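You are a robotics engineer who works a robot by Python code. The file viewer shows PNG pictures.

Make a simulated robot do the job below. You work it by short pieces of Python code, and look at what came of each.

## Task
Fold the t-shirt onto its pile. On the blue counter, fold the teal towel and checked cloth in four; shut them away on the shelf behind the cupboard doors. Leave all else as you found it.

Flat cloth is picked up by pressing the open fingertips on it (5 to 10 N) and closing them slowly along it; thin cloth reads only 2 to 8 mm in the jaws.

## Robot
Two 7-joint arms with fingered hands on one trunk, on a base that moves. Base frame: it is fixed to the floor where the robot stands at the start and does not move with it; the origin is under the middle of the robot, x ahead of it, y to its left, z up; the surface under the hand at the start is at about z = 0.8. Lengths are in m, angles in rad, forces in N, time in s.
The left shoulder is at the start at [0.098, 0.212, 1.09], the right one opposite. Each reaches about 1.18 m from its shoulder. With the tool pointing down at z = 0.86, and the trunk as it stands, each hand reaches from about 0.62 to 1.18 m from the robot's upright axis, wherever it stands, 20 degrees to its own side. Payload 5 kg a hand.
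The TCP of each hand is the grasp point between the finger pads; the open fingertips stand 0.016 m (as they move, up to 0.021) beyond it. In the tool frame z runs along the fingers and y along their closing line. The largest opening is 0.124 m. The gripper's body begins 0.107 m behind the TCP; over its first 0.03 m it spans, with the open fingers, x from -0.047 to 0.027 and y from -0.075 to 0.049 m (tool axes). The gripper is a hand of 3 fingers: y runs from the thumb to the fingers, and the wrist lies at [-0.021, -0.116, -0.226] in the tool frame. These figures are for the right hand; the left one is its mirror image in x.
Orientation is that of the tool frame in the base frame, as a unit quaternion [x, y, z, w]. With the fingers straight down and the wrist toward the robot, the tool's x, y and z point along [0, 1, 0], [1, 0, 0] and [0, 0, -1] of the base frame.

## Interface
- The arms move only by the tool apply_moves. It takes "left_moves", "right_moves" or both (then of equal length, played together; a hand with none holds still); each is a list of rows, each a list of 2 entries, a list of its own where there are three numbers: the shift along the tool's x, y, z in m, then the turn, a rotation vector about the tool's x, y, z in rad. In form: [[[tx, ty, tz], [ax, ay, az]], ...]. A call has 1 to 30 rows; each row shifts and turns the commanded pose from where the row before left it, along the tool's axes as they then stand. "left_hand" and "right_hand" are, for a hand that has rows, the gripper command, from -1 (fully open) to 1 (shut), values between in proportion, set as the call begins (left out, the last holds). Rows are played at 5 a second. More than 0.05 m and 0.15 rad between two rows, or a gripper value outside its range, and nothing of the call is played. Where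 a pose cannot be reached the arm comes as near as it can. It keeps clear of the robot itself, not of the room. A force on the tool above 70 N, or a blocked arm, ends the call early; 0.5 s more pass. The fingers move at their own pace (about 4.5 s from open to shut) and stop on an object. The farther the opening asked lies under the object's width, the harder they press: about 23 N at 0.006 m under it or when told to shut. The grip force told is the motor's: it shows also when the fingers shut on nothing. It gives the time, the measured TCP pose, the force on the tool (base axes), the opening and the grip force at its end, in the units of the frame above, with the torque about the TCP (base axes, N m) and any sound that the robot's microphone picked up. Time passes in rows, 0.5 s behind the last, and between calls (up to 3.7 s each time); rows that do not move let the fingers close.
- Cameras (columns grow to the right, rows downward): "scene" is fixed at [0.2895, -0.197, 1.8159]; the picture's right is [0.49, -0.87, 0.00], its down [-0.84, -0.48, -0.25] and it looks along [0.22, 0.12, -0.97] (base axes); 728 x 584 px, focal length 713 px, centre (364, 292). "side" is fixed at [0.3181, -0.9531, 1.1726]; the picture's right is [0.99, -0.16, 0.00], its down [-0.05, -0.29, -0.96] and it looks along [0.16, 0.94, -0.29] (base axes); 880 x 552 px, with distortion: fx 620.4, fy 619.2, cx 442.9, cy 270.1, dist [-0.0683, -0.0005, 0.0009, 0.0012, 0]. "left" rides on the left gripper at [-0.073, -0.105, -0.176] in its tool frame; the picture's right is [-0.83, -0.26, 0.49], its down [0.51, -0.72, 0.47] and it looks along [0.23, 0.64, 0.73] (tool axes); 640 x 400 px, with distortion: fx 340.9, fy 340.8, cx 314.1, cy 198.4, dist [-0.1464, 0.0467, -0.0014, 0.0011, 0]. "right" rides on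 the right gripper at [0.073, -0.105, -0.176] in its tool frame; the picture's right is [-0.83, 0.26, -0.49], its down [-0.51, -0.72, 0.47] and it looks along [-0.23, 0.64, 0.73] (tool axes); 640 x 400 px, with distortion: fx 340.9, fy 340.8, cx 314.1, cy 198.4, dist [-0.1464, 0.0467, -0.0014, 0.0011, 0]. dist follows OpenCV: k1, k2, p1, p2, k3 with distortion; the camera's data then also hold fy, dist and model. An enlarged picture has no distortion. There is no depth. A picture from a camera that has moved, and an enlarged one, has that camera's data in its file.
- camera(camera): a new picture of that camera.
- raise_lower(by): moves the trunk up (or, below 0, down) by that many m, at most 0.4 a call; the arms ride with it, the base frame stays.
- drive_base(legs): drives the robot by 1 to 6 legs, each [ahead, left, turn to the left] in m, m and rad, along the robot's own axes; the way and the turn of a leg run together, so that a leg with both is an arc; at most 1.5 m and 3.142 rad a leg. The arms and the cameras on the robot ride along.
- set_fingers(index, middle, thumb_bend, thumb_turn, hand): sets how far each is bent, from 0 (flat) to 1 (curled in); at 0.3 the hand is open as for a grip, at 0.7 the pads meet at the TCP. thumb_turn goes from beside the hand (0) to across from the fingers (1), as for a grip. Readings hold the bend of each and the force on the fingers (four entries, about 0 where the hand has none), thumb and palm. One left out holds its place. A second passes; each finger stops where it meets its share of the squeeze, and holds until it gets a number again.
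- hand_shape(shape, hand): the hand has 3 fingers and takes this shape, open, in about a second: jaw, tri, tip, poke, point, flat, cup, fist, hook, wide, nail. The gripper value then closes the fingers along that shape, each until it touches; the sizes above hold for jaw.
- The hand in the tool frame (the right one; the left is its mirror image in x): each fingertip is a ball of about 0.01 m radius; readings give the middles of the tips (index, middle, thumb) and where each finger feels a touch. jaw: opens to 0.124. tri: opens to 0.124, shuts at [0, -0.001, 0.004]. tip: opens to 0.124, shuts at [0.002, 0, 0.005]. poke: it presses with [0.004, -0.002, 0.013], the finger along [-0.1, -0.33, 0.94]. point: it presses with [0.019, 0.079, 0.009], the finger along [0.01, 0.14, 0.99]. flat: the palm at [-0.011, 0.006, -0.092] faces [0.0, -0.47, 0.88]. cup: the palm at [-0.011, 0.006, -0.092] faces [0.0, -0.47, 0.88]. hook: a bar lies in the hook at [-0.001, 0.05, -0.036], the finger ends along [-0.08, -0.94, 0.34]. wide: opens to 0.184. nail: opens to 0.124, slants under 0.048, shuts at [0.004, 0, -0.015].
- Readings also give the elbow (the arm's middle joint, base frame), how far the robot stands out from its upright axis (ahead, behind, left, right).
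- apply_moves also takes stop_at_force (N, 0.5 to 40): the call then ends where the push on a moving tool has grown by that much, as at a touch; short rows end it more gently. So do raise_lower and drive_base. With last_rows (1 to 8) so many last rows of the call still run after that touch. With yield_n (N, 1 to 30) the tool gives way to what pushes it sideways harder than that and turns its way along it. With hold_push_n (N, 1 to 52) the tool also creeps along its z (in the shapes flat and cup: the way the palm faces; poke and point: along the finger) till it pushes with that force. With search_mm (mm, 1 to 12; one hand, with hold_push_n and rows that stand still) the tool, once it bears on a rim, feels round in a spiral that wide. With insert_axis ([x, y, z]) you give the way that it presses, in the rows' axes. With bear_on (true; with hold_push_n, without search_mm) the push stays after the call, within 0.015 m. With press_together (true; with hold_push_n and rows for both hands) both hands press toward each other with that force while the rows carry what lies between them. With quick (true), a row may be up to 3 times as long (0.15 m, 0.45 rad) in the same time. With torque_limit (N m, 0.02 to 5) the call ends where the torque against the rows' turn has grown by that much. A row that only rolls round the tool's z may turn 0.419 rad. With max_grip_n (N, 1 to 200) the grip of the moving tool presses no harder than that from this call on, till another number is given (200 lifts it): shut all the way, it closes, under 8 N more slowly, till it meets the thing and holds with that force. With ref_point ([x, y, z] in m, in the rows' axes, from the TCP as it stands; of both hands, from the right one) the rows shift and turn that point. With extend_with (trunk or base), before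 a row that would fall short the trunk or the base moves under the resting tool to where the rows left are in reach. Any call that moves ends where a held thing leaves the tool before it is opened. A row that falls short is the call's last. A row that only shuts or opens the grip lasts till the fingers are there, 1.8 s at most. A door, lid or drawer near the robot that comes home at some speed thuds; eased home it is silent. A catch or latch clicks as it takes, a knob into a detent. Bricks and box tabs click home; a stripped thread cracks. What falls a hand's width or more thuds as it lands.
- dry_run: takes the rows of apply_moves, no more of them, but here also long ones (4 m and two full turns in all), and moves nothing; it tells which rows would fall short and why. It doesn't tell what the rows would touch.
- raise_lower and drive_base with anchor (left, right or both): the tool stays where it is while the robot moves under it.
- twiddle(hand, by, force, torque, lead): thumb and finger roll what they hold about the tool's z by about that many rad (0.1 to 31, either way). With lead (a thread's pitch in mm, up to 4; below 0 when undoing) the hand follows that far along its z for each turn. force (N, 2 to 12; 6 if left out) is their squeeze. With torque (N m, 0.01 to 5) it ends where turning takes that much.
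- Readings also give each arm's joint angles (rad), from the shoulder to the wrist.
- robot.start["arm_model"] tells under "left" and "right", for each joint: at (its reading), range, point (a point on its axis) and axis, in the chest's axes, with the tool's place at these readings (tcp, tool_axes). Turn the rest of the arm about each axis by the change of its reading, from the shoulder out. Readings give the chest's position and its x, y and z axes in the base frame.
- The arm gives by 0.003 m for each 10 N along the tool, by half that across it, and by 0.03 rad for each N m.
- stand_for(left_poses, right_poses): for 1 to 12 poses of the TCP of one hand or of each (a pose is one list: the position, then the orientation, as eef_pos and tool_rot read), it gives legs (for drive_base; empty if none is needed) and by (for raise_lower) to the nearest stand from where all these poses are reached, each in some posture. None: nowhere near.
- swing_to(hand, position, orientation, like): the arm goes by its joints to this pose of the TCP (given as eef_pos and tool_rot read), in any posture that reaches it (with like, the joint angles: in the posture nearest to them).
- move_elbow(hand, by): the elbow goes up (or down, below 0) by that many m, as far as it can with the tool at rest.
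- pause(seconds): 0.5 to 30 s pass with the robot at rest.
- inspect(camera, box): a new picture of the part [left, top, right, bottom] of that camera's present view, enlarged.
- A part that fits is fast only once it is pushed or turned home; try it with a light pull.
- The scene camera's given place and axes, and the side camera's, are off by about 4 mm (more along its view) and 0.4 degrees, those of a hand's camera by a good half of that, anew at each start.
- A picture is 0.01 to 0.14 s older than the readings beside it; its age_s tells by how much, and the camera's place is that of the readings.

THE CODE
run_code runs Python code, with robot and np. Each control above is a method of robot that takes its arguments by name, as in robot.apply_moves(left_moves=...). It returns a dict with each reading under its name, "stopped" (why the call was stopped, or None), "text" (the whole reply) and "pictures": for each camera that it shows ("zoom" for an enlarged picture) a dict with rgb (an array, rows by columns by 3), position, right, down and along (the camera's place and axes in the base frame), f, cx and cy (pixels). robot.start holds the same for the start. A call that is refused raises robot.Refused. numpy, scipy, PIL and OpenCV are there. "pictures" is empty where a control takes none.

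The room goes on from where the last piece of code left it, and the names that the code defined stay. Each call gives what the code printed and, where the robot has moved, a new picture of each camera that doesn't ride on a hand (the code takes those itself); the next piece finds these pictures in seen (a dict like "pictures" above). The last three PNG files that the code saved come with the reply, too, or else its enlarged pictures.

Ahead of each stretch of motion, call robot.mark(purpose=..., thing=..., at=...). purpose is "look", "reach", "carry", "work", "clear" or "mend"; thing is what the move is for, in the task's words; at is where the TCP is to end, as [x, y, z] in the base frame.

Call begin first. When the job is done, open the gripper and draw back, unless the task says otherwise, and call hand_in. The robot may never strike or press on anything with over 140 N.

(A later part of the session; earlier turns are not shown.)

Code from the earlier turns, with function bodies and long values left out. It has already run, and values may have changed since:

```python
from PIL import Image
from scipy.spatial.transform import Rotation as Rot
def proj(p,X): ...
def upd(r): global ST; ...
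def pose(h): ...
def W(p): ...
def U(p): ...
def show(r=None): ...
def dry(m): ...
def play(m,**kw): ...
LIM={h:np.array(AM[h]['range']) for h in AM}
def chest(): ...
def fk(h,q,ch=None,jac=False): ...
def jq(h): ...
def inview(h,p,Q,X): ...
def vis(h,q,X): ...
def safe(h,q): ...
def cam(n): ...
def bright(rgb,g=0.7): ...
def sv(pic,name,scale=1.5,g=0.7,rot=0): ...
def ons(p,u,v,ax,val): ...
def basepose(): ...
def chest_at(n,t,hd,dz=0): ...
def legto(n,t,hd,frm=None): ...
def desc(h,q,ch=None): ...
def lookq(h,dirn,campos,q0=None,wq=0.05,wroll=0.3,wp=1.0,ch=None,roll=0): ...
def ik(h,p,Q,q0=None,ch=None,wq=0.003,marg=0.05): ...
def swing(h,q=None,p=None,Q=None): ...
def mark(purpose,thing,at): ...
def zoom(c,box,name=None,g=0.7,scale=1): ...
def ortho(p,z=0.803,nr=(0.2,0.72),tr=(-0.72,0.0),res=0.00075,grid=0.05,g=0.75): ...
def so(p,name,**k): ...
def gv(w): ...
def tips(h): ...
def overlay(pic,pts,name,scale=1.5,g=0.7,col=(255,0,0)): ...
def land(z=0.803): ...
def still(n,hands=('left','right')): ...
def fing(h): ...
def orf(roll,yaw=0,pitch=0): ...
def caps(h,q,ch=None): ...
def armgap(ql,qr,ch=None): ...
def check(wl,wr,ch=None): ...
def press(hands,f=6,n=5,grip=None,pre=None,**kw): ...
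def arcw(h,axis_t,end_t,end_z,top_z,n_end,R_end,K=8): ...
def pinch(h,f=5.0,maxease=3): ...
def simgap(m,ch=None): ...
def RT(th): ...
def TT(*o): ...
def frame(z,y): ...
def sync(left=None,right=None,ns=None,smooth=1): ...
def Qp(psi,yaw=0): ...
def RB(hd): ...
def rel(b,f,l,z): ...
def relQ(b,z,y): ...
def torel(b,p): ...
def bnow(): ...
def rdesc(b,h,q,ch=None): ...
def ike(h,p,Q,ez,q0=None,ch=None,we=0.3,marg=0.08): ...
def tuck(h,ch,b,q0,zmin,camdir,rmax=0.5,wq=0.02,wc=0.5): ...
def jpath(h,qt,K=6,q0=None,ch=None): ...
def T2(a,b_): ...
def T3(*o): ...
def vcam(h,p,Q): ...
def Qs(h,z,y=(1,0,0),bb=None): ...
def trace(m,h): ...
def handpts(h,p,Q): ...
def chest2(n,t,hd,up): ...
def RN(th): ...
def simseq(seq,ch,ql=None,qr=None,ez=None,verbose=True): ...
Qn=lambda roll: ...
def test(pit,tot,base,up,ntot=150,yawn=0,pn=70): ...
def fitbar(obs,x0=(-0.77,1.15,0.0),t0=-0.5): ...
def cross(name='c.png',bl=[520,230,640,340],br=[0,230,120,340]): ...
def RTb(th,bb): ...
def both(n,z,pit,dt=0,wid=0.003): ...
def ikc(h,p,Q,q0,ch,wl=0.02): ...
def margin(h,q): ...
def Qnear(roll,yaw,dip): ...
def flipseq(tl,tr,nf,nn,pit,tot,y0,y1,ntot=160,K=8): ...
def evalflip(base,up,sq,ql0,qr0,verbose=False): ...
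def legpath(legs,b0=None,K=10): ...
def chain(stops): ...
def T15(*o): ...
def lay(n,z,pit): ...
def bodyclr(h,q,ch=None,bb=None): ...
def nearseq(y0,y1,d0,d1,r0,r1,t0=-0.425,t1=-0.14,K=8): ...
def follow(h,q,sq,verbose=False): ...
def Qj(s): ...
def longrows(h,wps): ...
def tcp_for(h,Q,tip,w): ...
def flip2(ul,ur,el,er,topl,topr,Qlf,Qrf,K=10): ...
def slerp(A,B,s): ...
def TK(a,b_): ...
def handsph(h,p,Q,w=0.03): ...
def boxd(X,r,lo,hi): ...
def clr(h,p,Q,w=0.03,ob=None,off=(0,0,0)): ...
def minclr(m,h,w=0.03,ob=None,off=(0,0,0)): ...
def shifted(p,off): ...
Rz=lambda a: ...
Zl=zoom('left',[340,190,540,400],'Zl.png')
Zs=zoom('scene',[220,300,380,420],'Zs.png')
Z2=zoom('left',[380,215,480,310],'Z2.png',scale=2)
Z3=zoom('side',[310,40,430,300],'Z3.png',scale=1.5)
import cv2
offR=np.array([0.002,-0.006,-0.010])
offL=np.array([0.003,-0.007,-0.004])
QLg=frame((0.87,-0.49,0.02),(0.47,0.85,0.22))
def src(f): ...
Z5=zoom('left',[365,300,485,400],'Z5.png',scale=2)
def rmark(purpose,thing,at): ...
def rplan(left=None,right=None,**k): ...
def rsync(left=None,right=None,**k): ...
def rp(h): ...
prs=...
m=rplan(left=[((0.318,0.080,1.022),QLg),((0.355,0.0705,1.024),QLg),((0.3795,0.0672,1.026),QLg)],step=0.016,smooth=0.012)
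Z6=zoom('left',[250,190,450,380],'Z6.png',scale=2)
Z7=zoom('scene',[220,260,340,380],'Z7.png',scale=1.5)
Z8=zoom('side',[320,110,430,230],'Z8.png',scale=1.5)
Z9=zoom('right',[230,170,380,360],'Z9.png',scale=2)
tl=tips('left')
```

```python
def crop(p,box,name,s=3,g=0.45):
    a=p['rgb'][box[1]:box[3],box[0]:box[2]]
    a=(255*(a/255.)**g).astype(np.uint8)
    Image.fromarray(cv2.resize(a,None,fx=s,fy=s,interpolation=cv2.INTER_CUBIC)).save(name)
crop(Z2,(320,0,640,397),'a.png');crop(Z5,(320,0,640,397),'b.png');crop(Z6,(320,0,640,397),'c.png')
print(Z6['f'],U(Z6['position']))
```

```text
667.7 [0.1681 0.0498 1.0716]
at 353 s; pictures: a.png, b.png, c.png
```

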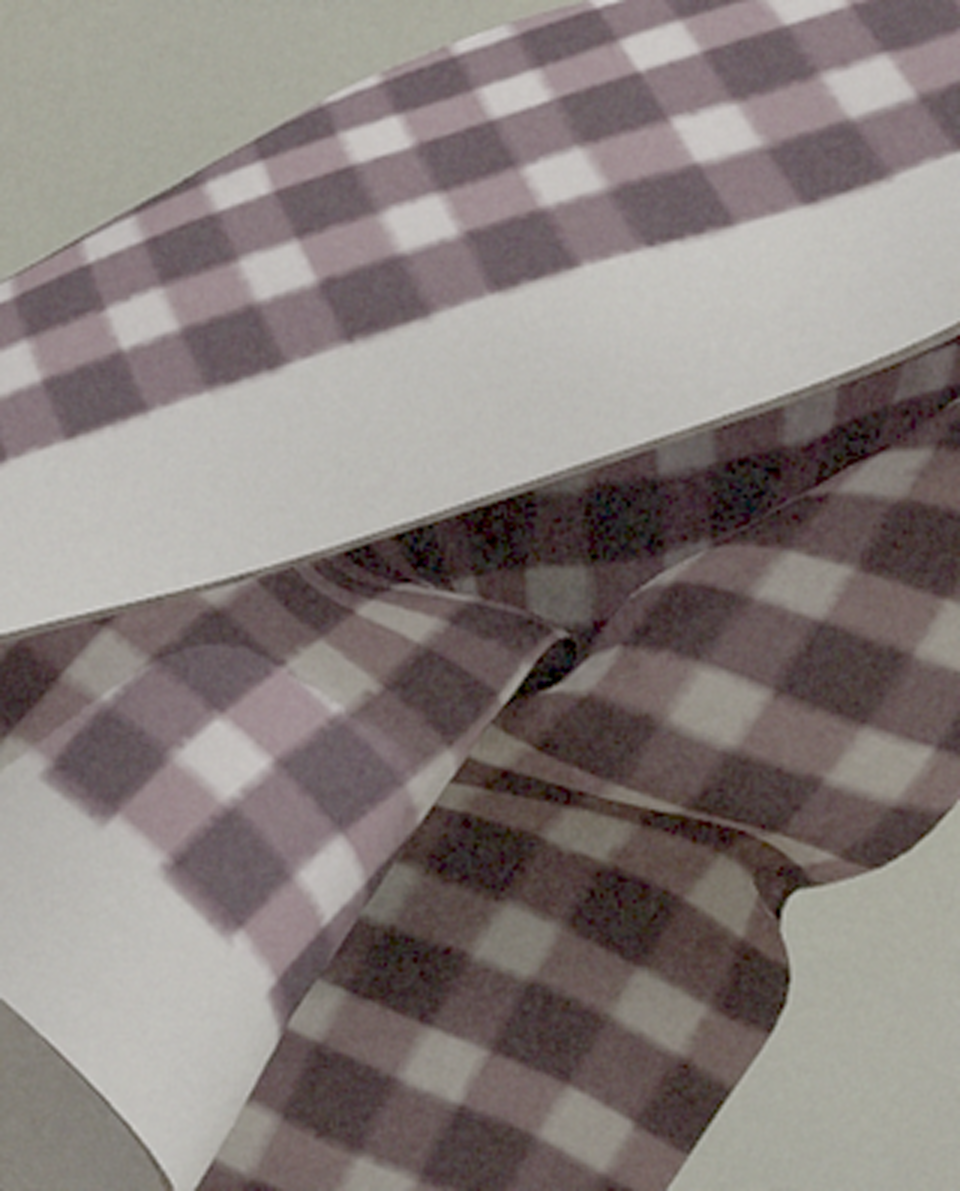

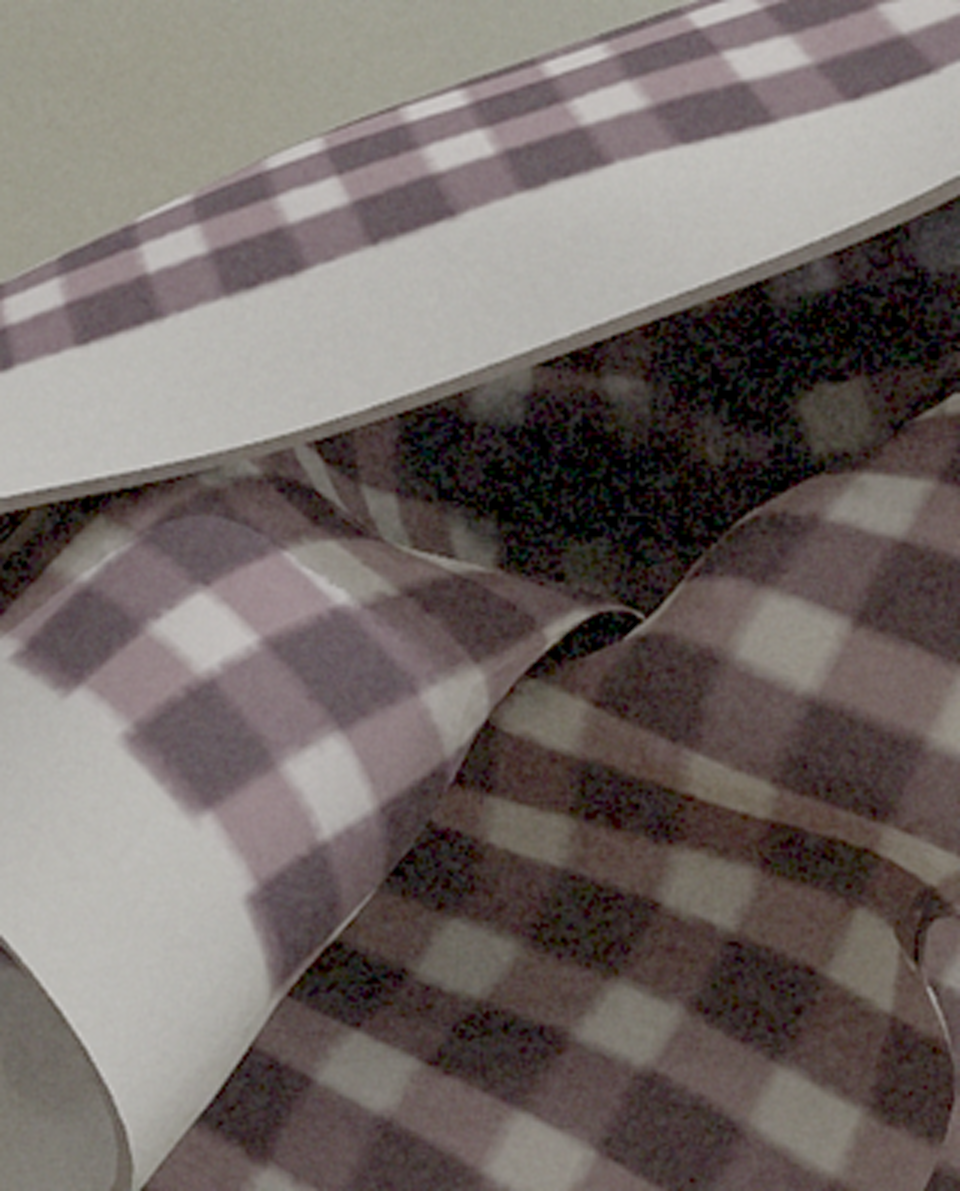

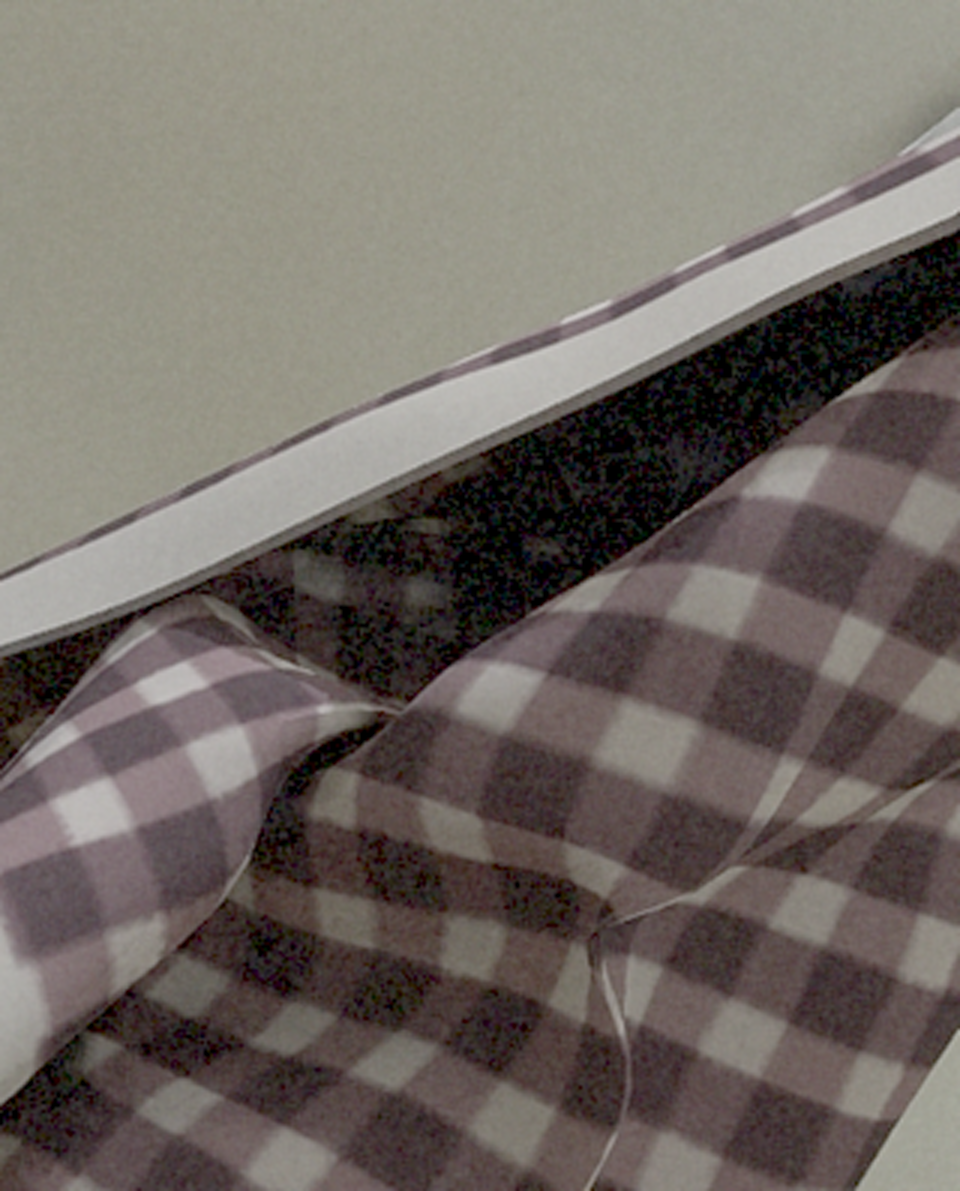

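```python
cv=lambda a:(320+a[0]/3,a[1]/3)
prs={'bigW1':((720,708),(790,637)),'bigW2':((805,582),(878,505)),'apex':((565,635),(620,608)),'lobeTop':((325,678),(340,570)),'cavW':((557,593),(575,570)),'cav2':((688,455),(628,398)),'cav3':((688,455),(835,417)),'big3':((515,940),(630,1022)),'big4':((445,1062),(533,1168))}
for k,(a,b_) in prs.items(): print(k,TT((Z2,*cv(a)),(Z5,*cv(b_))))
# corner now
print(ons(Z7,577/1.5,483/1.5,2,0.996)-offL, ons(Zs,205,210,2,0.996))
crop(Z7,(300,230,520,420),'a.png',s=5,g=0.7)
```

```text
bigW1 (array([0.3325, 0.0107, 1.0736]), [0.0012, 0.0012])
bigW2 (array([0.3375, 0.0117, 1.0846]), [0.0014, 0.0014])
apex (array([0.3453, 0.0131, 1.067 ]), [0.0019, 0.0019])
lobeTop (array([0.3397, 0.0283, 1.0522]), [0.0008, 0.0008])
cavW (array([0.3469, 0.016 , 1.0675]), [0.0031, 0.0031])
cav2 (array([0.3438, 0.0236, 1.0805]), [0.0052, 0.0052])
cav3 (array([0.3556, 0.0111, 1.086 ]), [0.0007, 0.0007])
big3 (array([ 0.3387, -0.0048,  1.0481]), [0.0012, 0.0012])
big4 (array([ 0.3329, -0.0056,  1.0373]), [0.0017, 0.0017])
[0.3881 0.0539 1.    ] [0.3626 0.0511 0.996 ]
at 353 s; pictures: a.png
```

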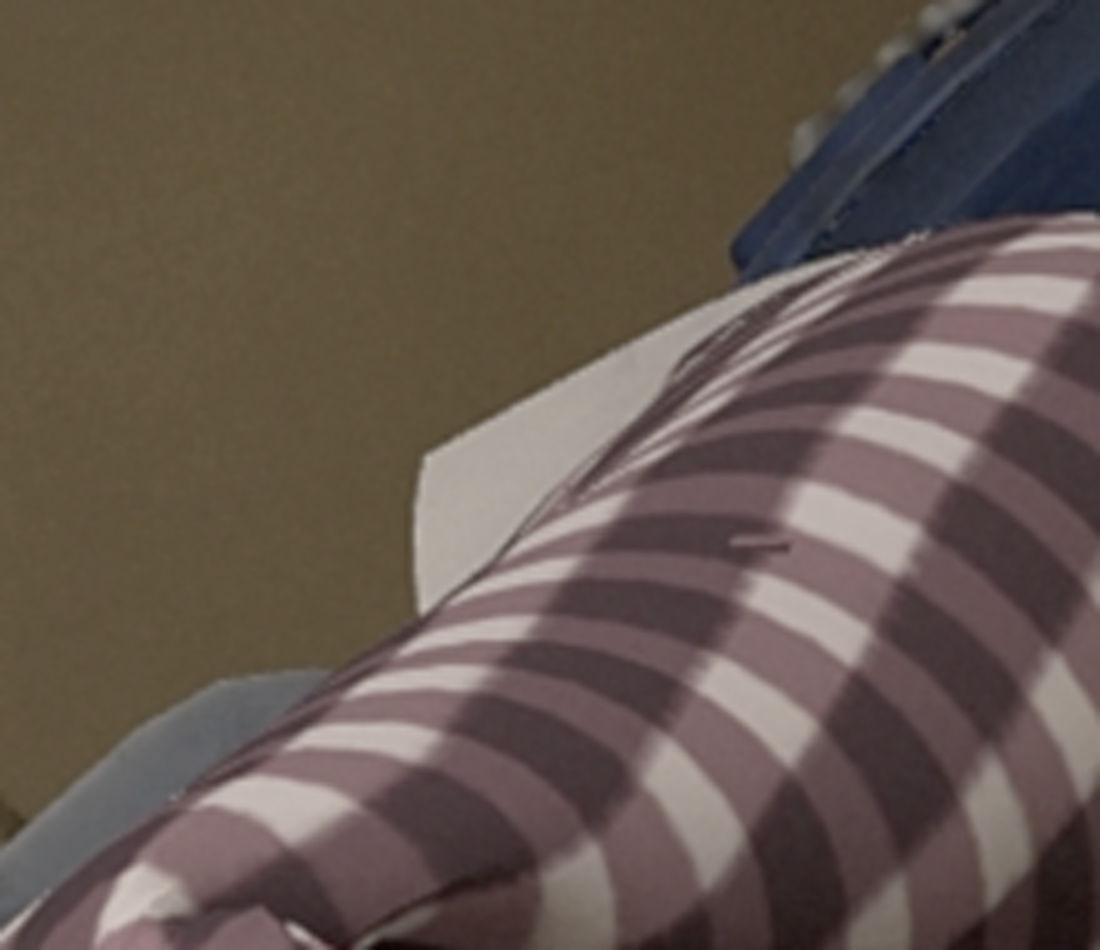

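```python
rmark('mend','checked cloth',(0.330,0.057,1.084))
m=rplan(left=[((0.325,0.076,1.030),QLg),((0.322,0.068,1.065),QLg),((0.330,0.057,1.084),QLg)],step=0.02,smooth=0.012)
print(simgap(m)[0])
r=play(m); show()
Za=zoom('left',[270,190,470,380],'Za.png',scale=2)
Zb=zoom('scene',[200,260,340,400],'Zb.png',scale=1.5)
```

```text
(np.float64(0.093), 'fing', 'fing')
left room [0.3305 0.0573 1.0845] z-ax [ 0.87 -0.5   0.01] y-ax [0.48 0.85 0.22] F [-1.7 -1.7  1.4] w 0.0347 gf 0.1 elb [-0.3  -0.07  0.87]
right room [ 0.3408 -0.0192  1.2153] z-ax [ 0.12  0.93 -0.34] y-ax [ 0.22 -0.36 -0.91] F [2.1 0.4 2.7] w 0.0 gf 22.6 elb [ 0.16 -0.51  1.11]
base room [-0.33   -0.3137] 11.4 chest [-0.3199 -0.3152  1.3511] out [0.76, 0.26, 0.39, 0.37]
at 356 s; pictures: scene, side, Za.png, Zb.png
```

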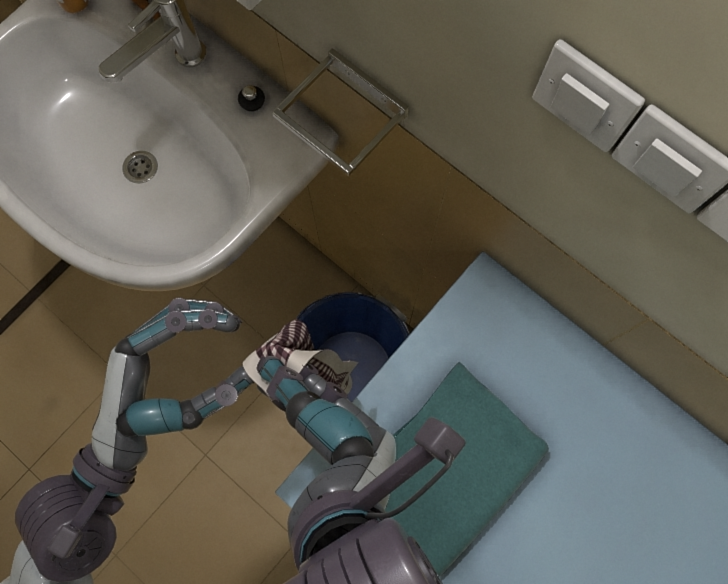

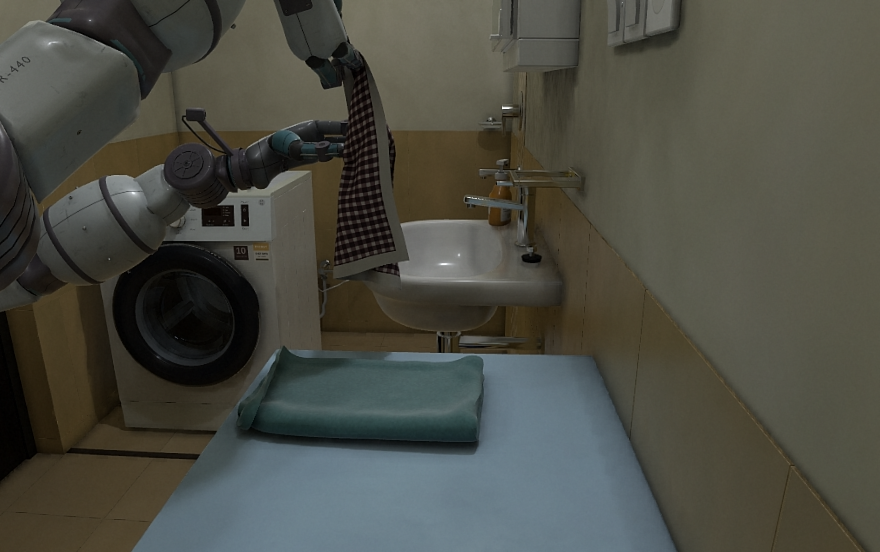

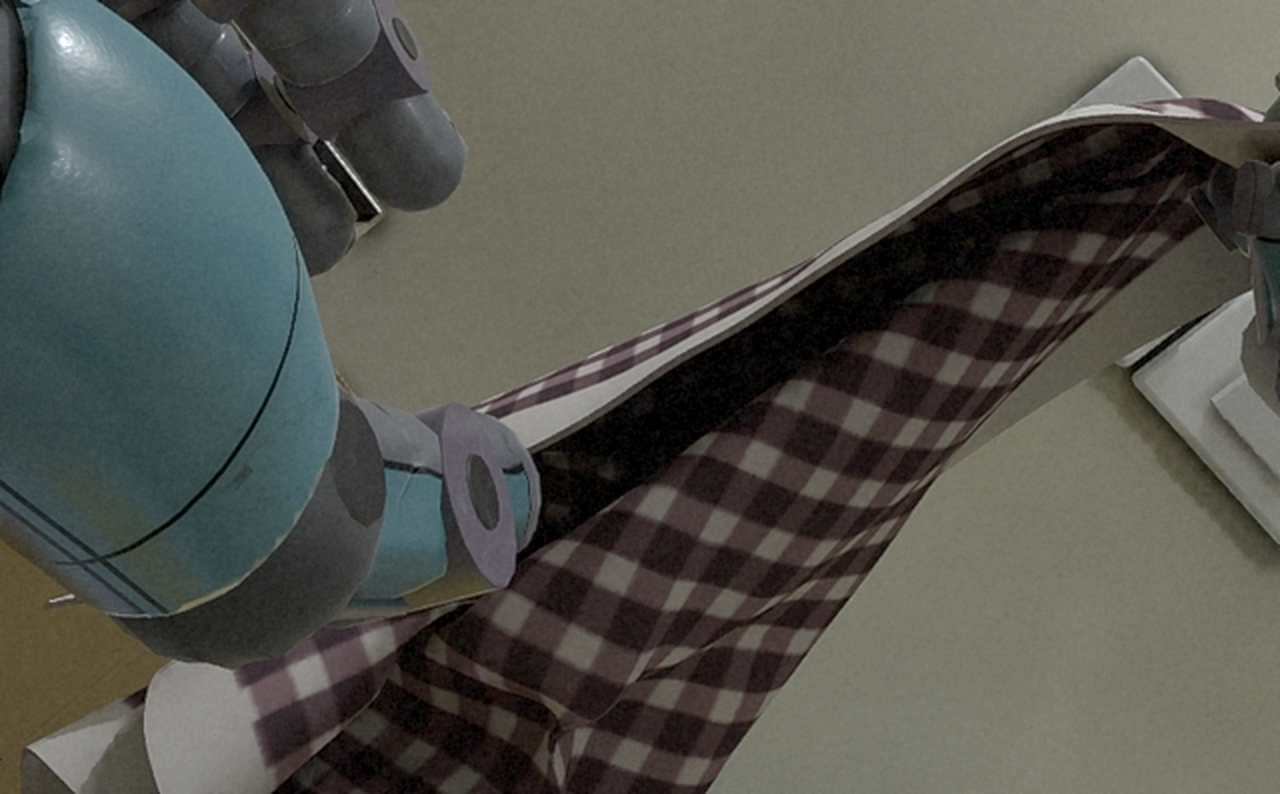

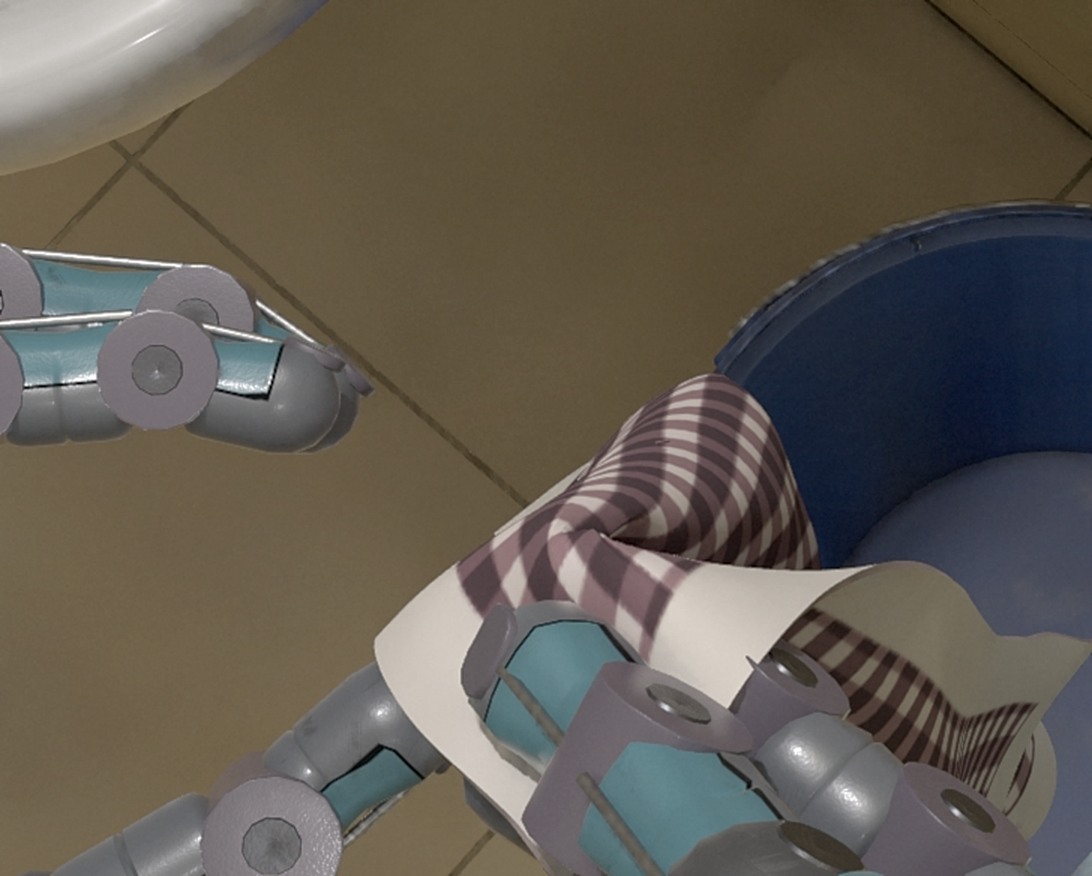

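```python
print(U(Za['position']))
for nm,pts in(('hem',[(530,452),(620,400),(700,345),(800,285),(900,225)]),('body',[(520,557),(600,510),(700,440),(790,378),(870,330)])):
    for u,v in pts: print(nm,ons(Za,u/2,v/2,0,0.346),ons(Za,u/2,v/2,0,0.365))
# hem edge by epipolar match with Z2 / Z5
def curve(p,pts,s): return [(u/s,v/s) for u,v in pts]
from scipy.optimize import minimize_scalar
H2=np.array([(313,488),(430,471),(570,444),(700,410),(840,375),(1000,318),(1150,266),(1280,218)])/2
for u,v in [(530,452),(620,400),(700,345)]:
    def f(n):
        X=ons(Za,u/2,v/2,0,n);uv=proj(Z2,W(X))[0][0];return abs(uv[1]-np.interp(uv[0],H2[:,0],H2[:,1]))
    s=minimize_scalar(f,bounds=(0.3,0.4),method='bounded');print(ons(Za,u/2,v/2,0,s.x),proj(Z2,W(ons(Za,u/2,v/2,0,s.x)))[0]*2)
print(U(tips('left')))
overlay(Za,tips('left'),'a.png',scale=2)
```

```text
[0.1187 0.0426 1.1318]
hem [0.346  0.0268 1.0857] [0.365  0.0255 1.0818]
hem [0.346  0.0242 1.1029] [0.365  0.0227 1.1005]
hem [0.346  0.0231 1.1189] [0.365  0.0214 1.1178]
hem [0.346  0.0206 1.1376] [0.365  0.0187 1.1381]
hem [0.346  0.0181 1.156 ] [0.365  0.0161 1.1581]
body [0.346  0.0149 1.0736] [0.365  0.0126 1.0688]
body [0.346  0.0128 1.089 ] [0.365  0.0103 1.0854]
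body [0.346  0.0116 1.109 ] [0.365  0.009  1.1071]
body [0.346  0.0104 1.1267] [0.365  0.0077 1.1263]
body [0.346  0.0085 1.1414] [0.365  0.0057 1.1422]
[0.3416 0.0271 1.0866] [[1094.3282  285.3075]]
[0.3375 0.0249 1.104 ] [[1252.2723  228.2367]]
[0.3217 0.0251 1.1203] [[1462.6048  217.996 ]]
[[0.3477 0.077  1.0973]
 [0.3505 0.0813 1.0755]
 [0.3198 0.0304 1.0781]]
at 356 s; pictures: a.png
```

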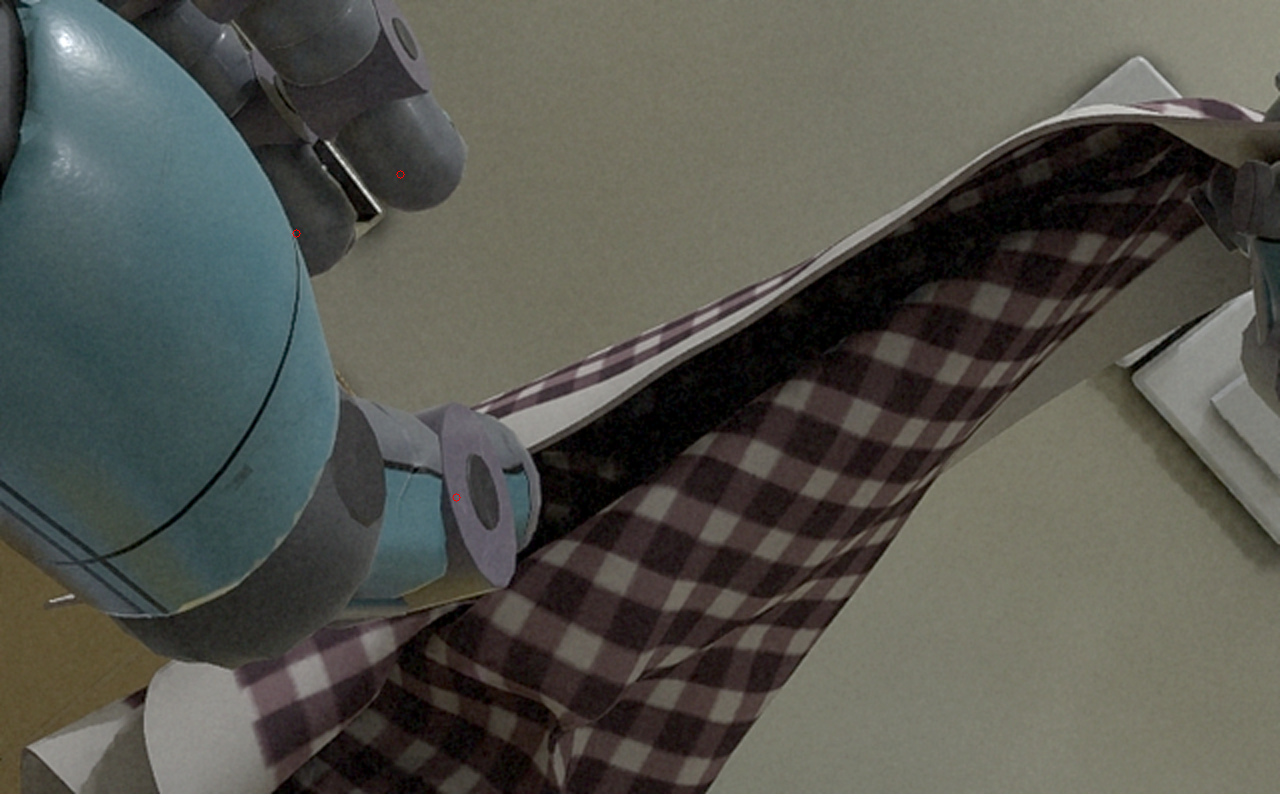

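```python
lc=np.array([0.4224,-0.033,0.932])
print('long corner in Zl',proj(Zl,W(lc-offL))[0])
for nm,a,b_ in(('diag?',(Zl,148,240),(Z3,757/1.5,790/1.5)),('long?',(Zl,148,240),(Z3,783/1.5,697/1.5)),('big bottom',(Zl,228,359),(Z3,548/1.5,755/1.5))):
    print(nm,TT((shifted(a[0],offL),a[1],a[2]),b_))
Zc=zoom('side',[325,220,425,300],'Zc.png',scale=1.5)
Zd=zoom('right',[300,100,390,170],'Zd.png',scale=2)
Ze=zoom('scene',[295,335,365,405],'Ze.png',scale=1.5)
```

```text
long corner in Zl [[206.3615 203.488 ]]
diag? (array([ 0.4086, -0.0182,  0.8828]), [0.0004, 0.0004])
long? (array([0.4058, 0.001 , 0.9069]), [0.0198, 0.0198])
big bottom (array([ 0.3176, -0.0503,  0.9086]), [0.0005, 0.0005])
at 356 s; pictures: Zc.png, Zd.png, Ze.png
```

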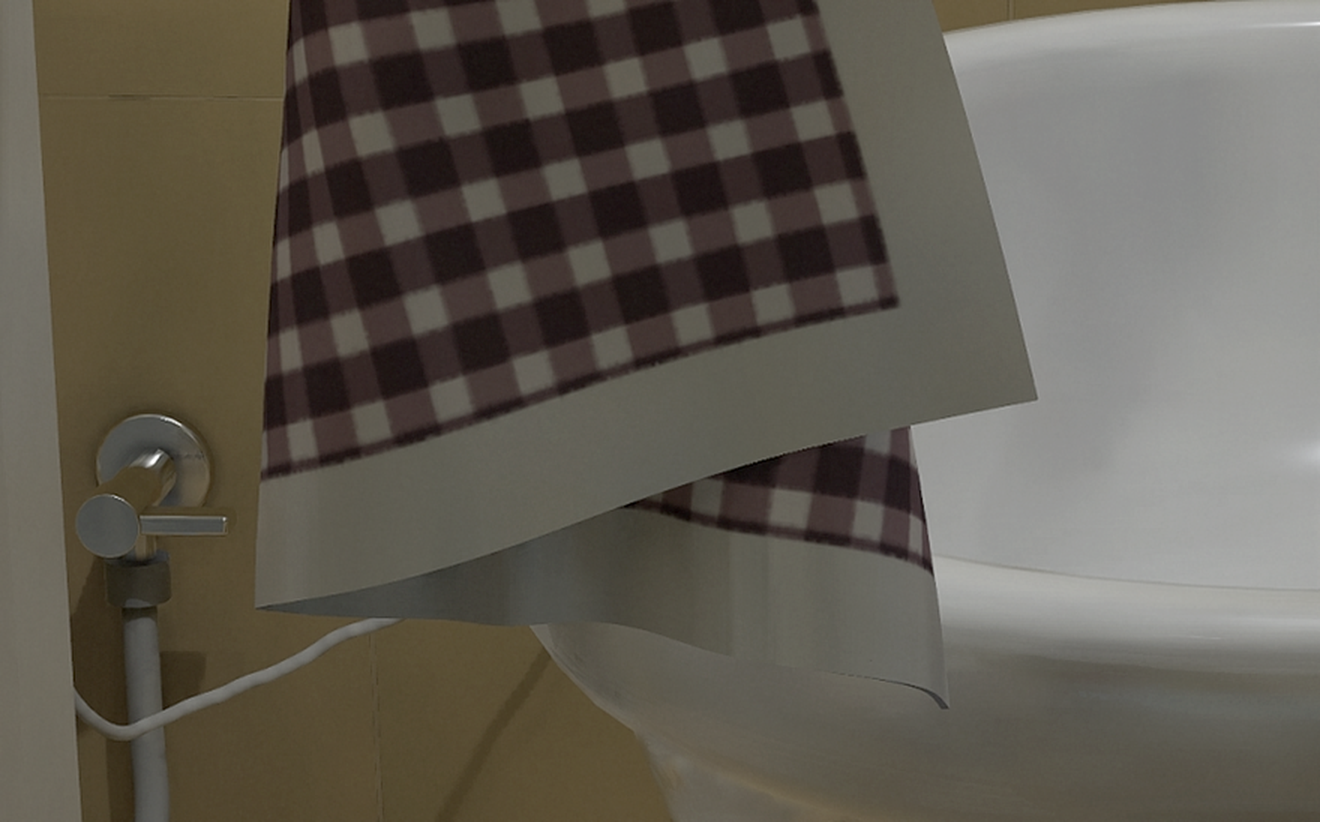

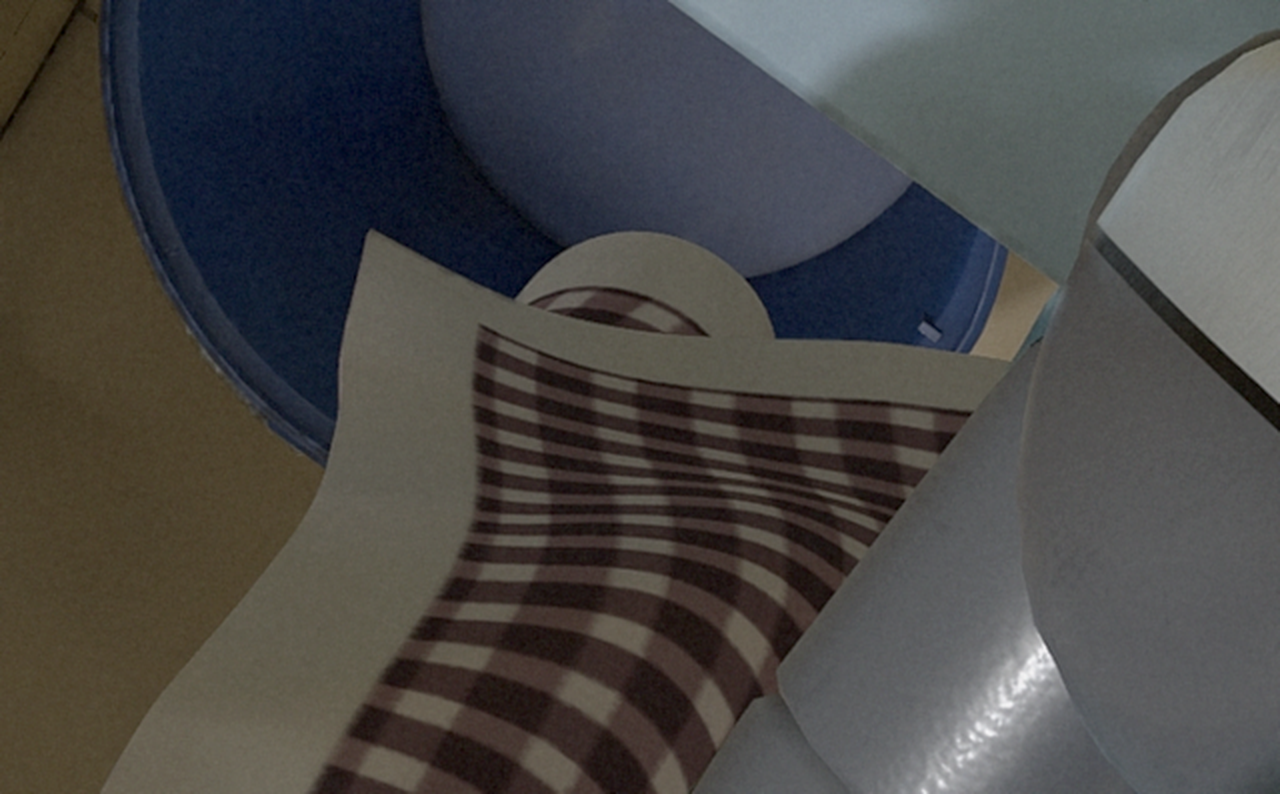

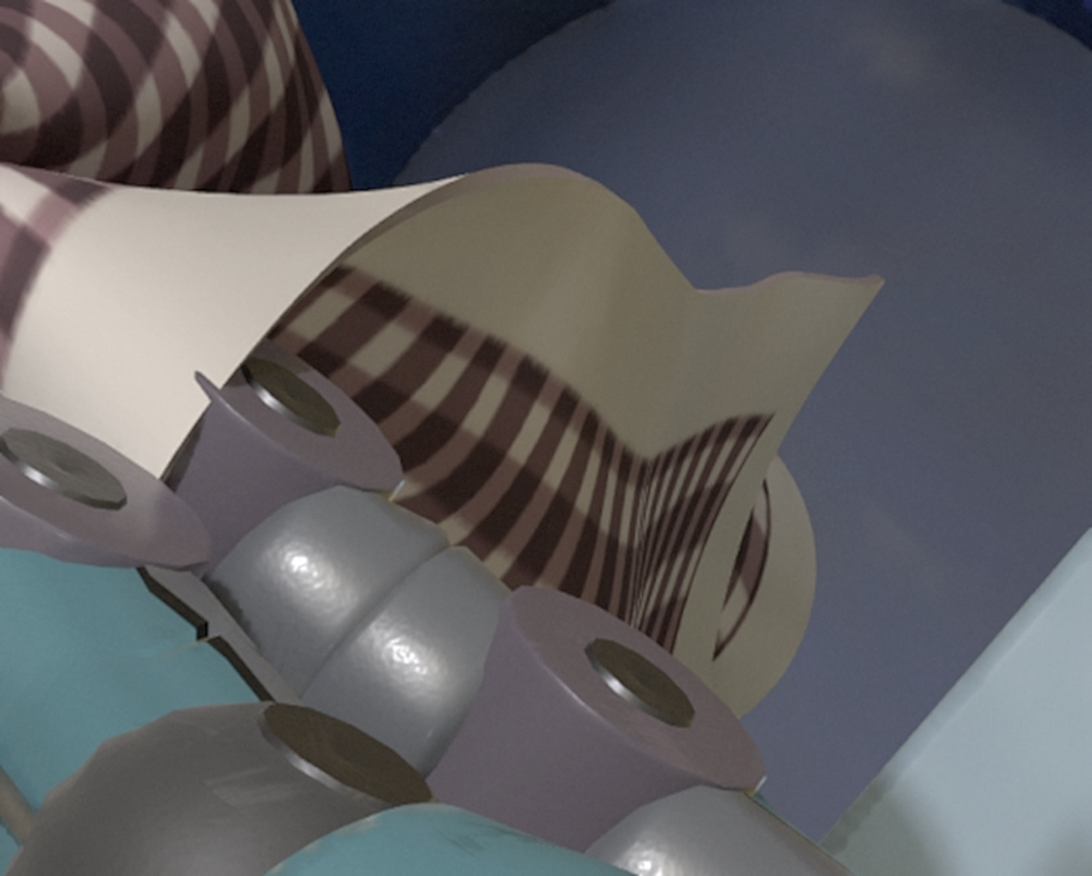

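```python
print(LIM['right'].round(2).T); print(jq('right'),jq('left'))
B1=(-0.33,-0.53,5.0)
ch=chest2(*B1,0.25)
def carry(h,B):
    "pose of hand h after driving to B"
    b0=bnow();p,Q=pose(h);pr=torel(b0,p);return rel(B,*pr),Rot.from_euler('z',B[2]-b0[2],degrees=True)*Q
def simseq(h,q,p0,Q0,wps,ch,K=8,verbose=True):
    out=[]
    for p,Q in wps:
        p=W(np.array(p,float));rv=(Q0.inv()*Q).as_rotvec();E=0;M=9
        for s in np.linspace(0,1,K+1)[1:]:
            q,e=ik(h,p0+(p-p0)*s,Q0*Rot.from_rotvec(rv*s),q,ch);E=max(E,e);M=min(M,margin(h,q).min())
        p0,Q0=p,Q;out.append(q)
        if verbose:
            pts=fk(h,q,ch)[2];print(h,'err %.3f marg %.2f'%(E,M),'q',q.round(2),'elb',U(pts[3]).round(2),'wr',U(pts[5]).round(2),'ang %.0f'%np.degrees(np.linalg.norm(rv)))
    return out
pr,Qr=carry('right',B1);pl,Ql=carry('left',B1);print(U(pr),U(pl))
for tilt in(0,20,35):
    Qd=RT(-tilt)*frame((0,0,-1),(1,0,0))
    for P in[(0.30,-0.50,1.22),(0.36,-0.50,1.20)]:
        simseq('right',jq('right'),pr,Qr,[(P,Qd)],ch)
simseq('left',jq('left'),pl,Ql,[((0.30,-0.28,0.97),frame((0.3,-0.95,-0.1),(1,0,0)))],ch)
```

```text
[[-1.15 -0.4  -2.57  0.03 -2.86 -2.01 -3.  ]
 [ 2.97  2.57  2.57  2.51  2.86  2.01  3.  ]]
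[ 1.232  0.194 -0.703  1.817  0.908 -1.71   2.817] [ 0.274  0.031  0.182  2.009  0.707 -0.401  0.803]
[ 0.3693 -0.3118  1.2153] [ 0.3676 -0.2347  1.0845]
right err 0.000 marg 0.11 q [ 1.62  0.57 -1.13  2.1   0.91 -1.87  1.35] elb [ 0.15 -0.93  1.28] wr [ 0.18 -0.52  1.45] ang 108
right err 0.000 marg 0.17 q [ 1.61  0.56 -1.15  1.96  0.86 -1.77  1.26] elb [ 0.15 -0.93  1.28] wr [ 0.24 -0.52  1.43] ang 108
right err 0.000 marg 0.13 q [ 1.69  0.63 -1.33  2.28  0.58 -1.8   1.49] elb [ 0.15 -0.95  1.31] wr [ 0.11 -0.52  1.39] ang 116
right err 0.000 marg 0.19 q [ 1.66  0.63 -1.34  2.14  0.53 -1.68  1.42] elb [ 0.14 -0.96  1.29] wr [ 0.17 -0.52  1.37] ang 116
right err 0.000 marg 0.11 q [ 1.75  0.64 -1.54  2.36  0.27 -1.81  1.61] elb [ 0.14 -0.96  1.33] wr [ 0.08 -0.52  1.34] ang 124
right err 0.000 marg 0.18 q [ 1.71  0.65 -1.53  2.23  0.22 -1.67  1.57] elb [ 0.14 -0.96  1.31] wr [ 0.14 -0.52  1.32] ang 124
left err 0.000 marg 0.52 q [ 0.21  0.47 -0.01  1.82  1.7  -0.62  0.3 ] elb [-0.32 -0.1   0.92] wr [ 0.12 -0.1   0.97] ang 38
at 356 s; pictures: none, as the robot has not moved
```

```python
legs=chain([B1]);print(legs)
rmark('carry','checked cloth',(0.34,-0.50,1.21))
r=upd(robot.drive_base(legs=legs));show(r)
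Qd=frame((0,0,-1),(1,0,0))
QLw2=frame((0.45,-0.88,-0.1),(1,0,0))
m=rplan(left=[((0.30,-0.235,1.04),slerp(QLg,QLw2,0.5) if False else QLg),((0.285,-0.28,0.975),QLw2)],right=[((0.34,-0.50,1.21),Qd)],n=16)
print(simgap(m)[0]);dry(m)
print(max(np.linalg.norm(a) for t,a in m['right_moves']))
```

```text
[[-0.03085994951679854, -0.21416696901679003, -0.11128408055336046]]
stopped: None | clock 359.4 | sound []
left room [ 0.3671 -0.2325  1.0845] z-ax [ 0.81 -0.59  0.01] y-ax [0.57 0.79 0.22] F [-1.5 -1.5  1.7] w 0.0347 gf 0.0 elb [-0.28 -0.29  0.87]
right room [ 0.3689 -0.3104  1.2155] z-ax [ 0.23  0.91 -0.34] y-ax [ 0.18 -0.38 -0.91] F [1.9 0.1 2.6] w 0.0 gf 23.3 elb [ 0.13 -0.77  1.1 ]
base room [-0.3344 -0.5304] 4.9 chest [-0.32   -0.5319  1.3514] out [0.76, 0.26, 0.39, 0.37]
(np.float64(0.099), 'fing', 'fing')
every row is in reach
left fingertips at the last pose, as now bent (base frame): [[0.252, -0.329, 0.984], [0.252, -0.326, 0.96], [0.197, -0.342, 0.973]]
right fingertips at the last pose, as now bent (base frame): [[0.242, -0.548, 1.203], [0.236, -0.572, 1.204], [0.227, -0.557, 1.205]]
0.12920144641633946
at 360 s; pictures: scene, side
```

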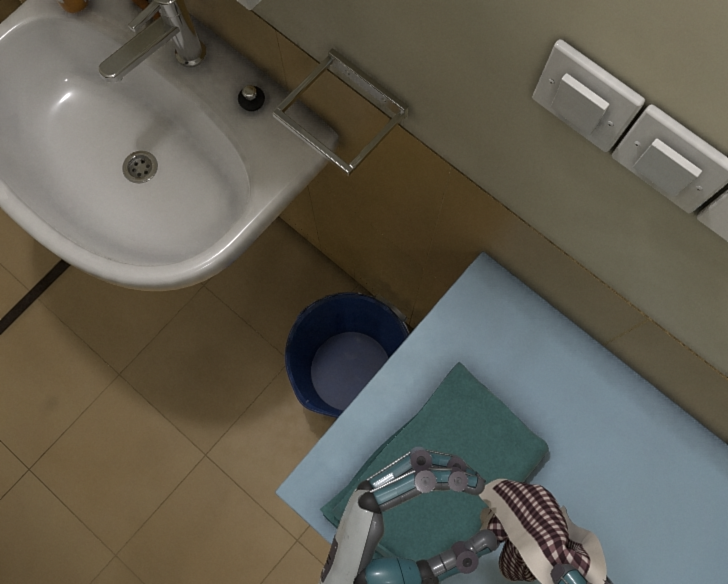

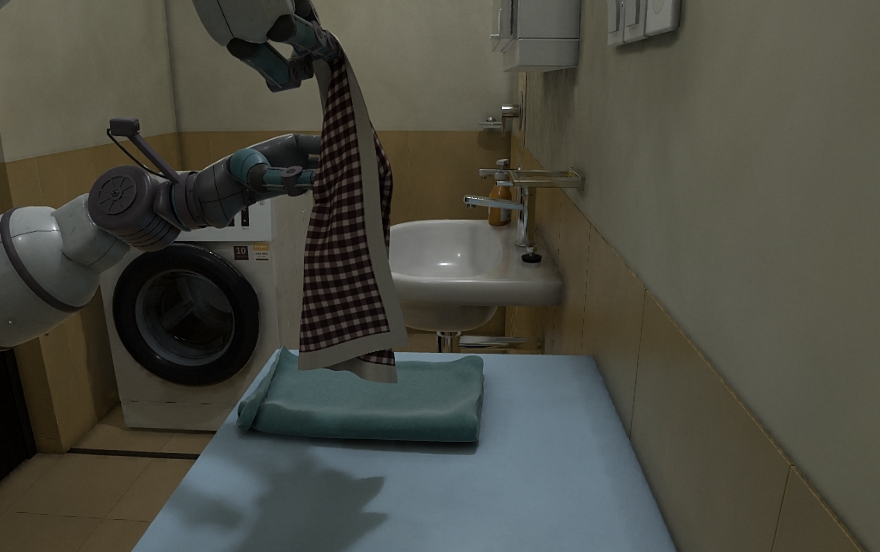

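```python
r=play(m); show(r)
r=upd(robot.pause(seconds=1.0))
Pl=cam('left');Pr=cam('right');sv(Pl,'Pl.png',2);sv(Pr,'Pr.png',1.5)
```

```text
stopped: None | clock 368.3 | sound []
left room [ 0.2839 -0.2797  0.973 ] z-ax [ 0.45 -0.89 -0.1 ] y-ax [0.89 0.45 0.05] F [-2.1 -0.9 -1. ] w 0.0347 gf 0.1 elb [-0.35 -0.03  0.97]
right room [ 0.3397 -0.4995  1.2087] z-ax [-0. -0. -1.] y-ax [ 1.  0. -0.] F [ 0.9  0.3 -0.4] w 0.0 gf 23.1 elb [ 0.15 -0.94  1.31]
base room [-0.3344 -0.5304] 4.9 chest [-0.3202 -0.5311  1.351 ] out [0.73, 0.26, 0.6, 0.54]
at 370 s; pictures: scene, side, Pl.png, Pr.png
```

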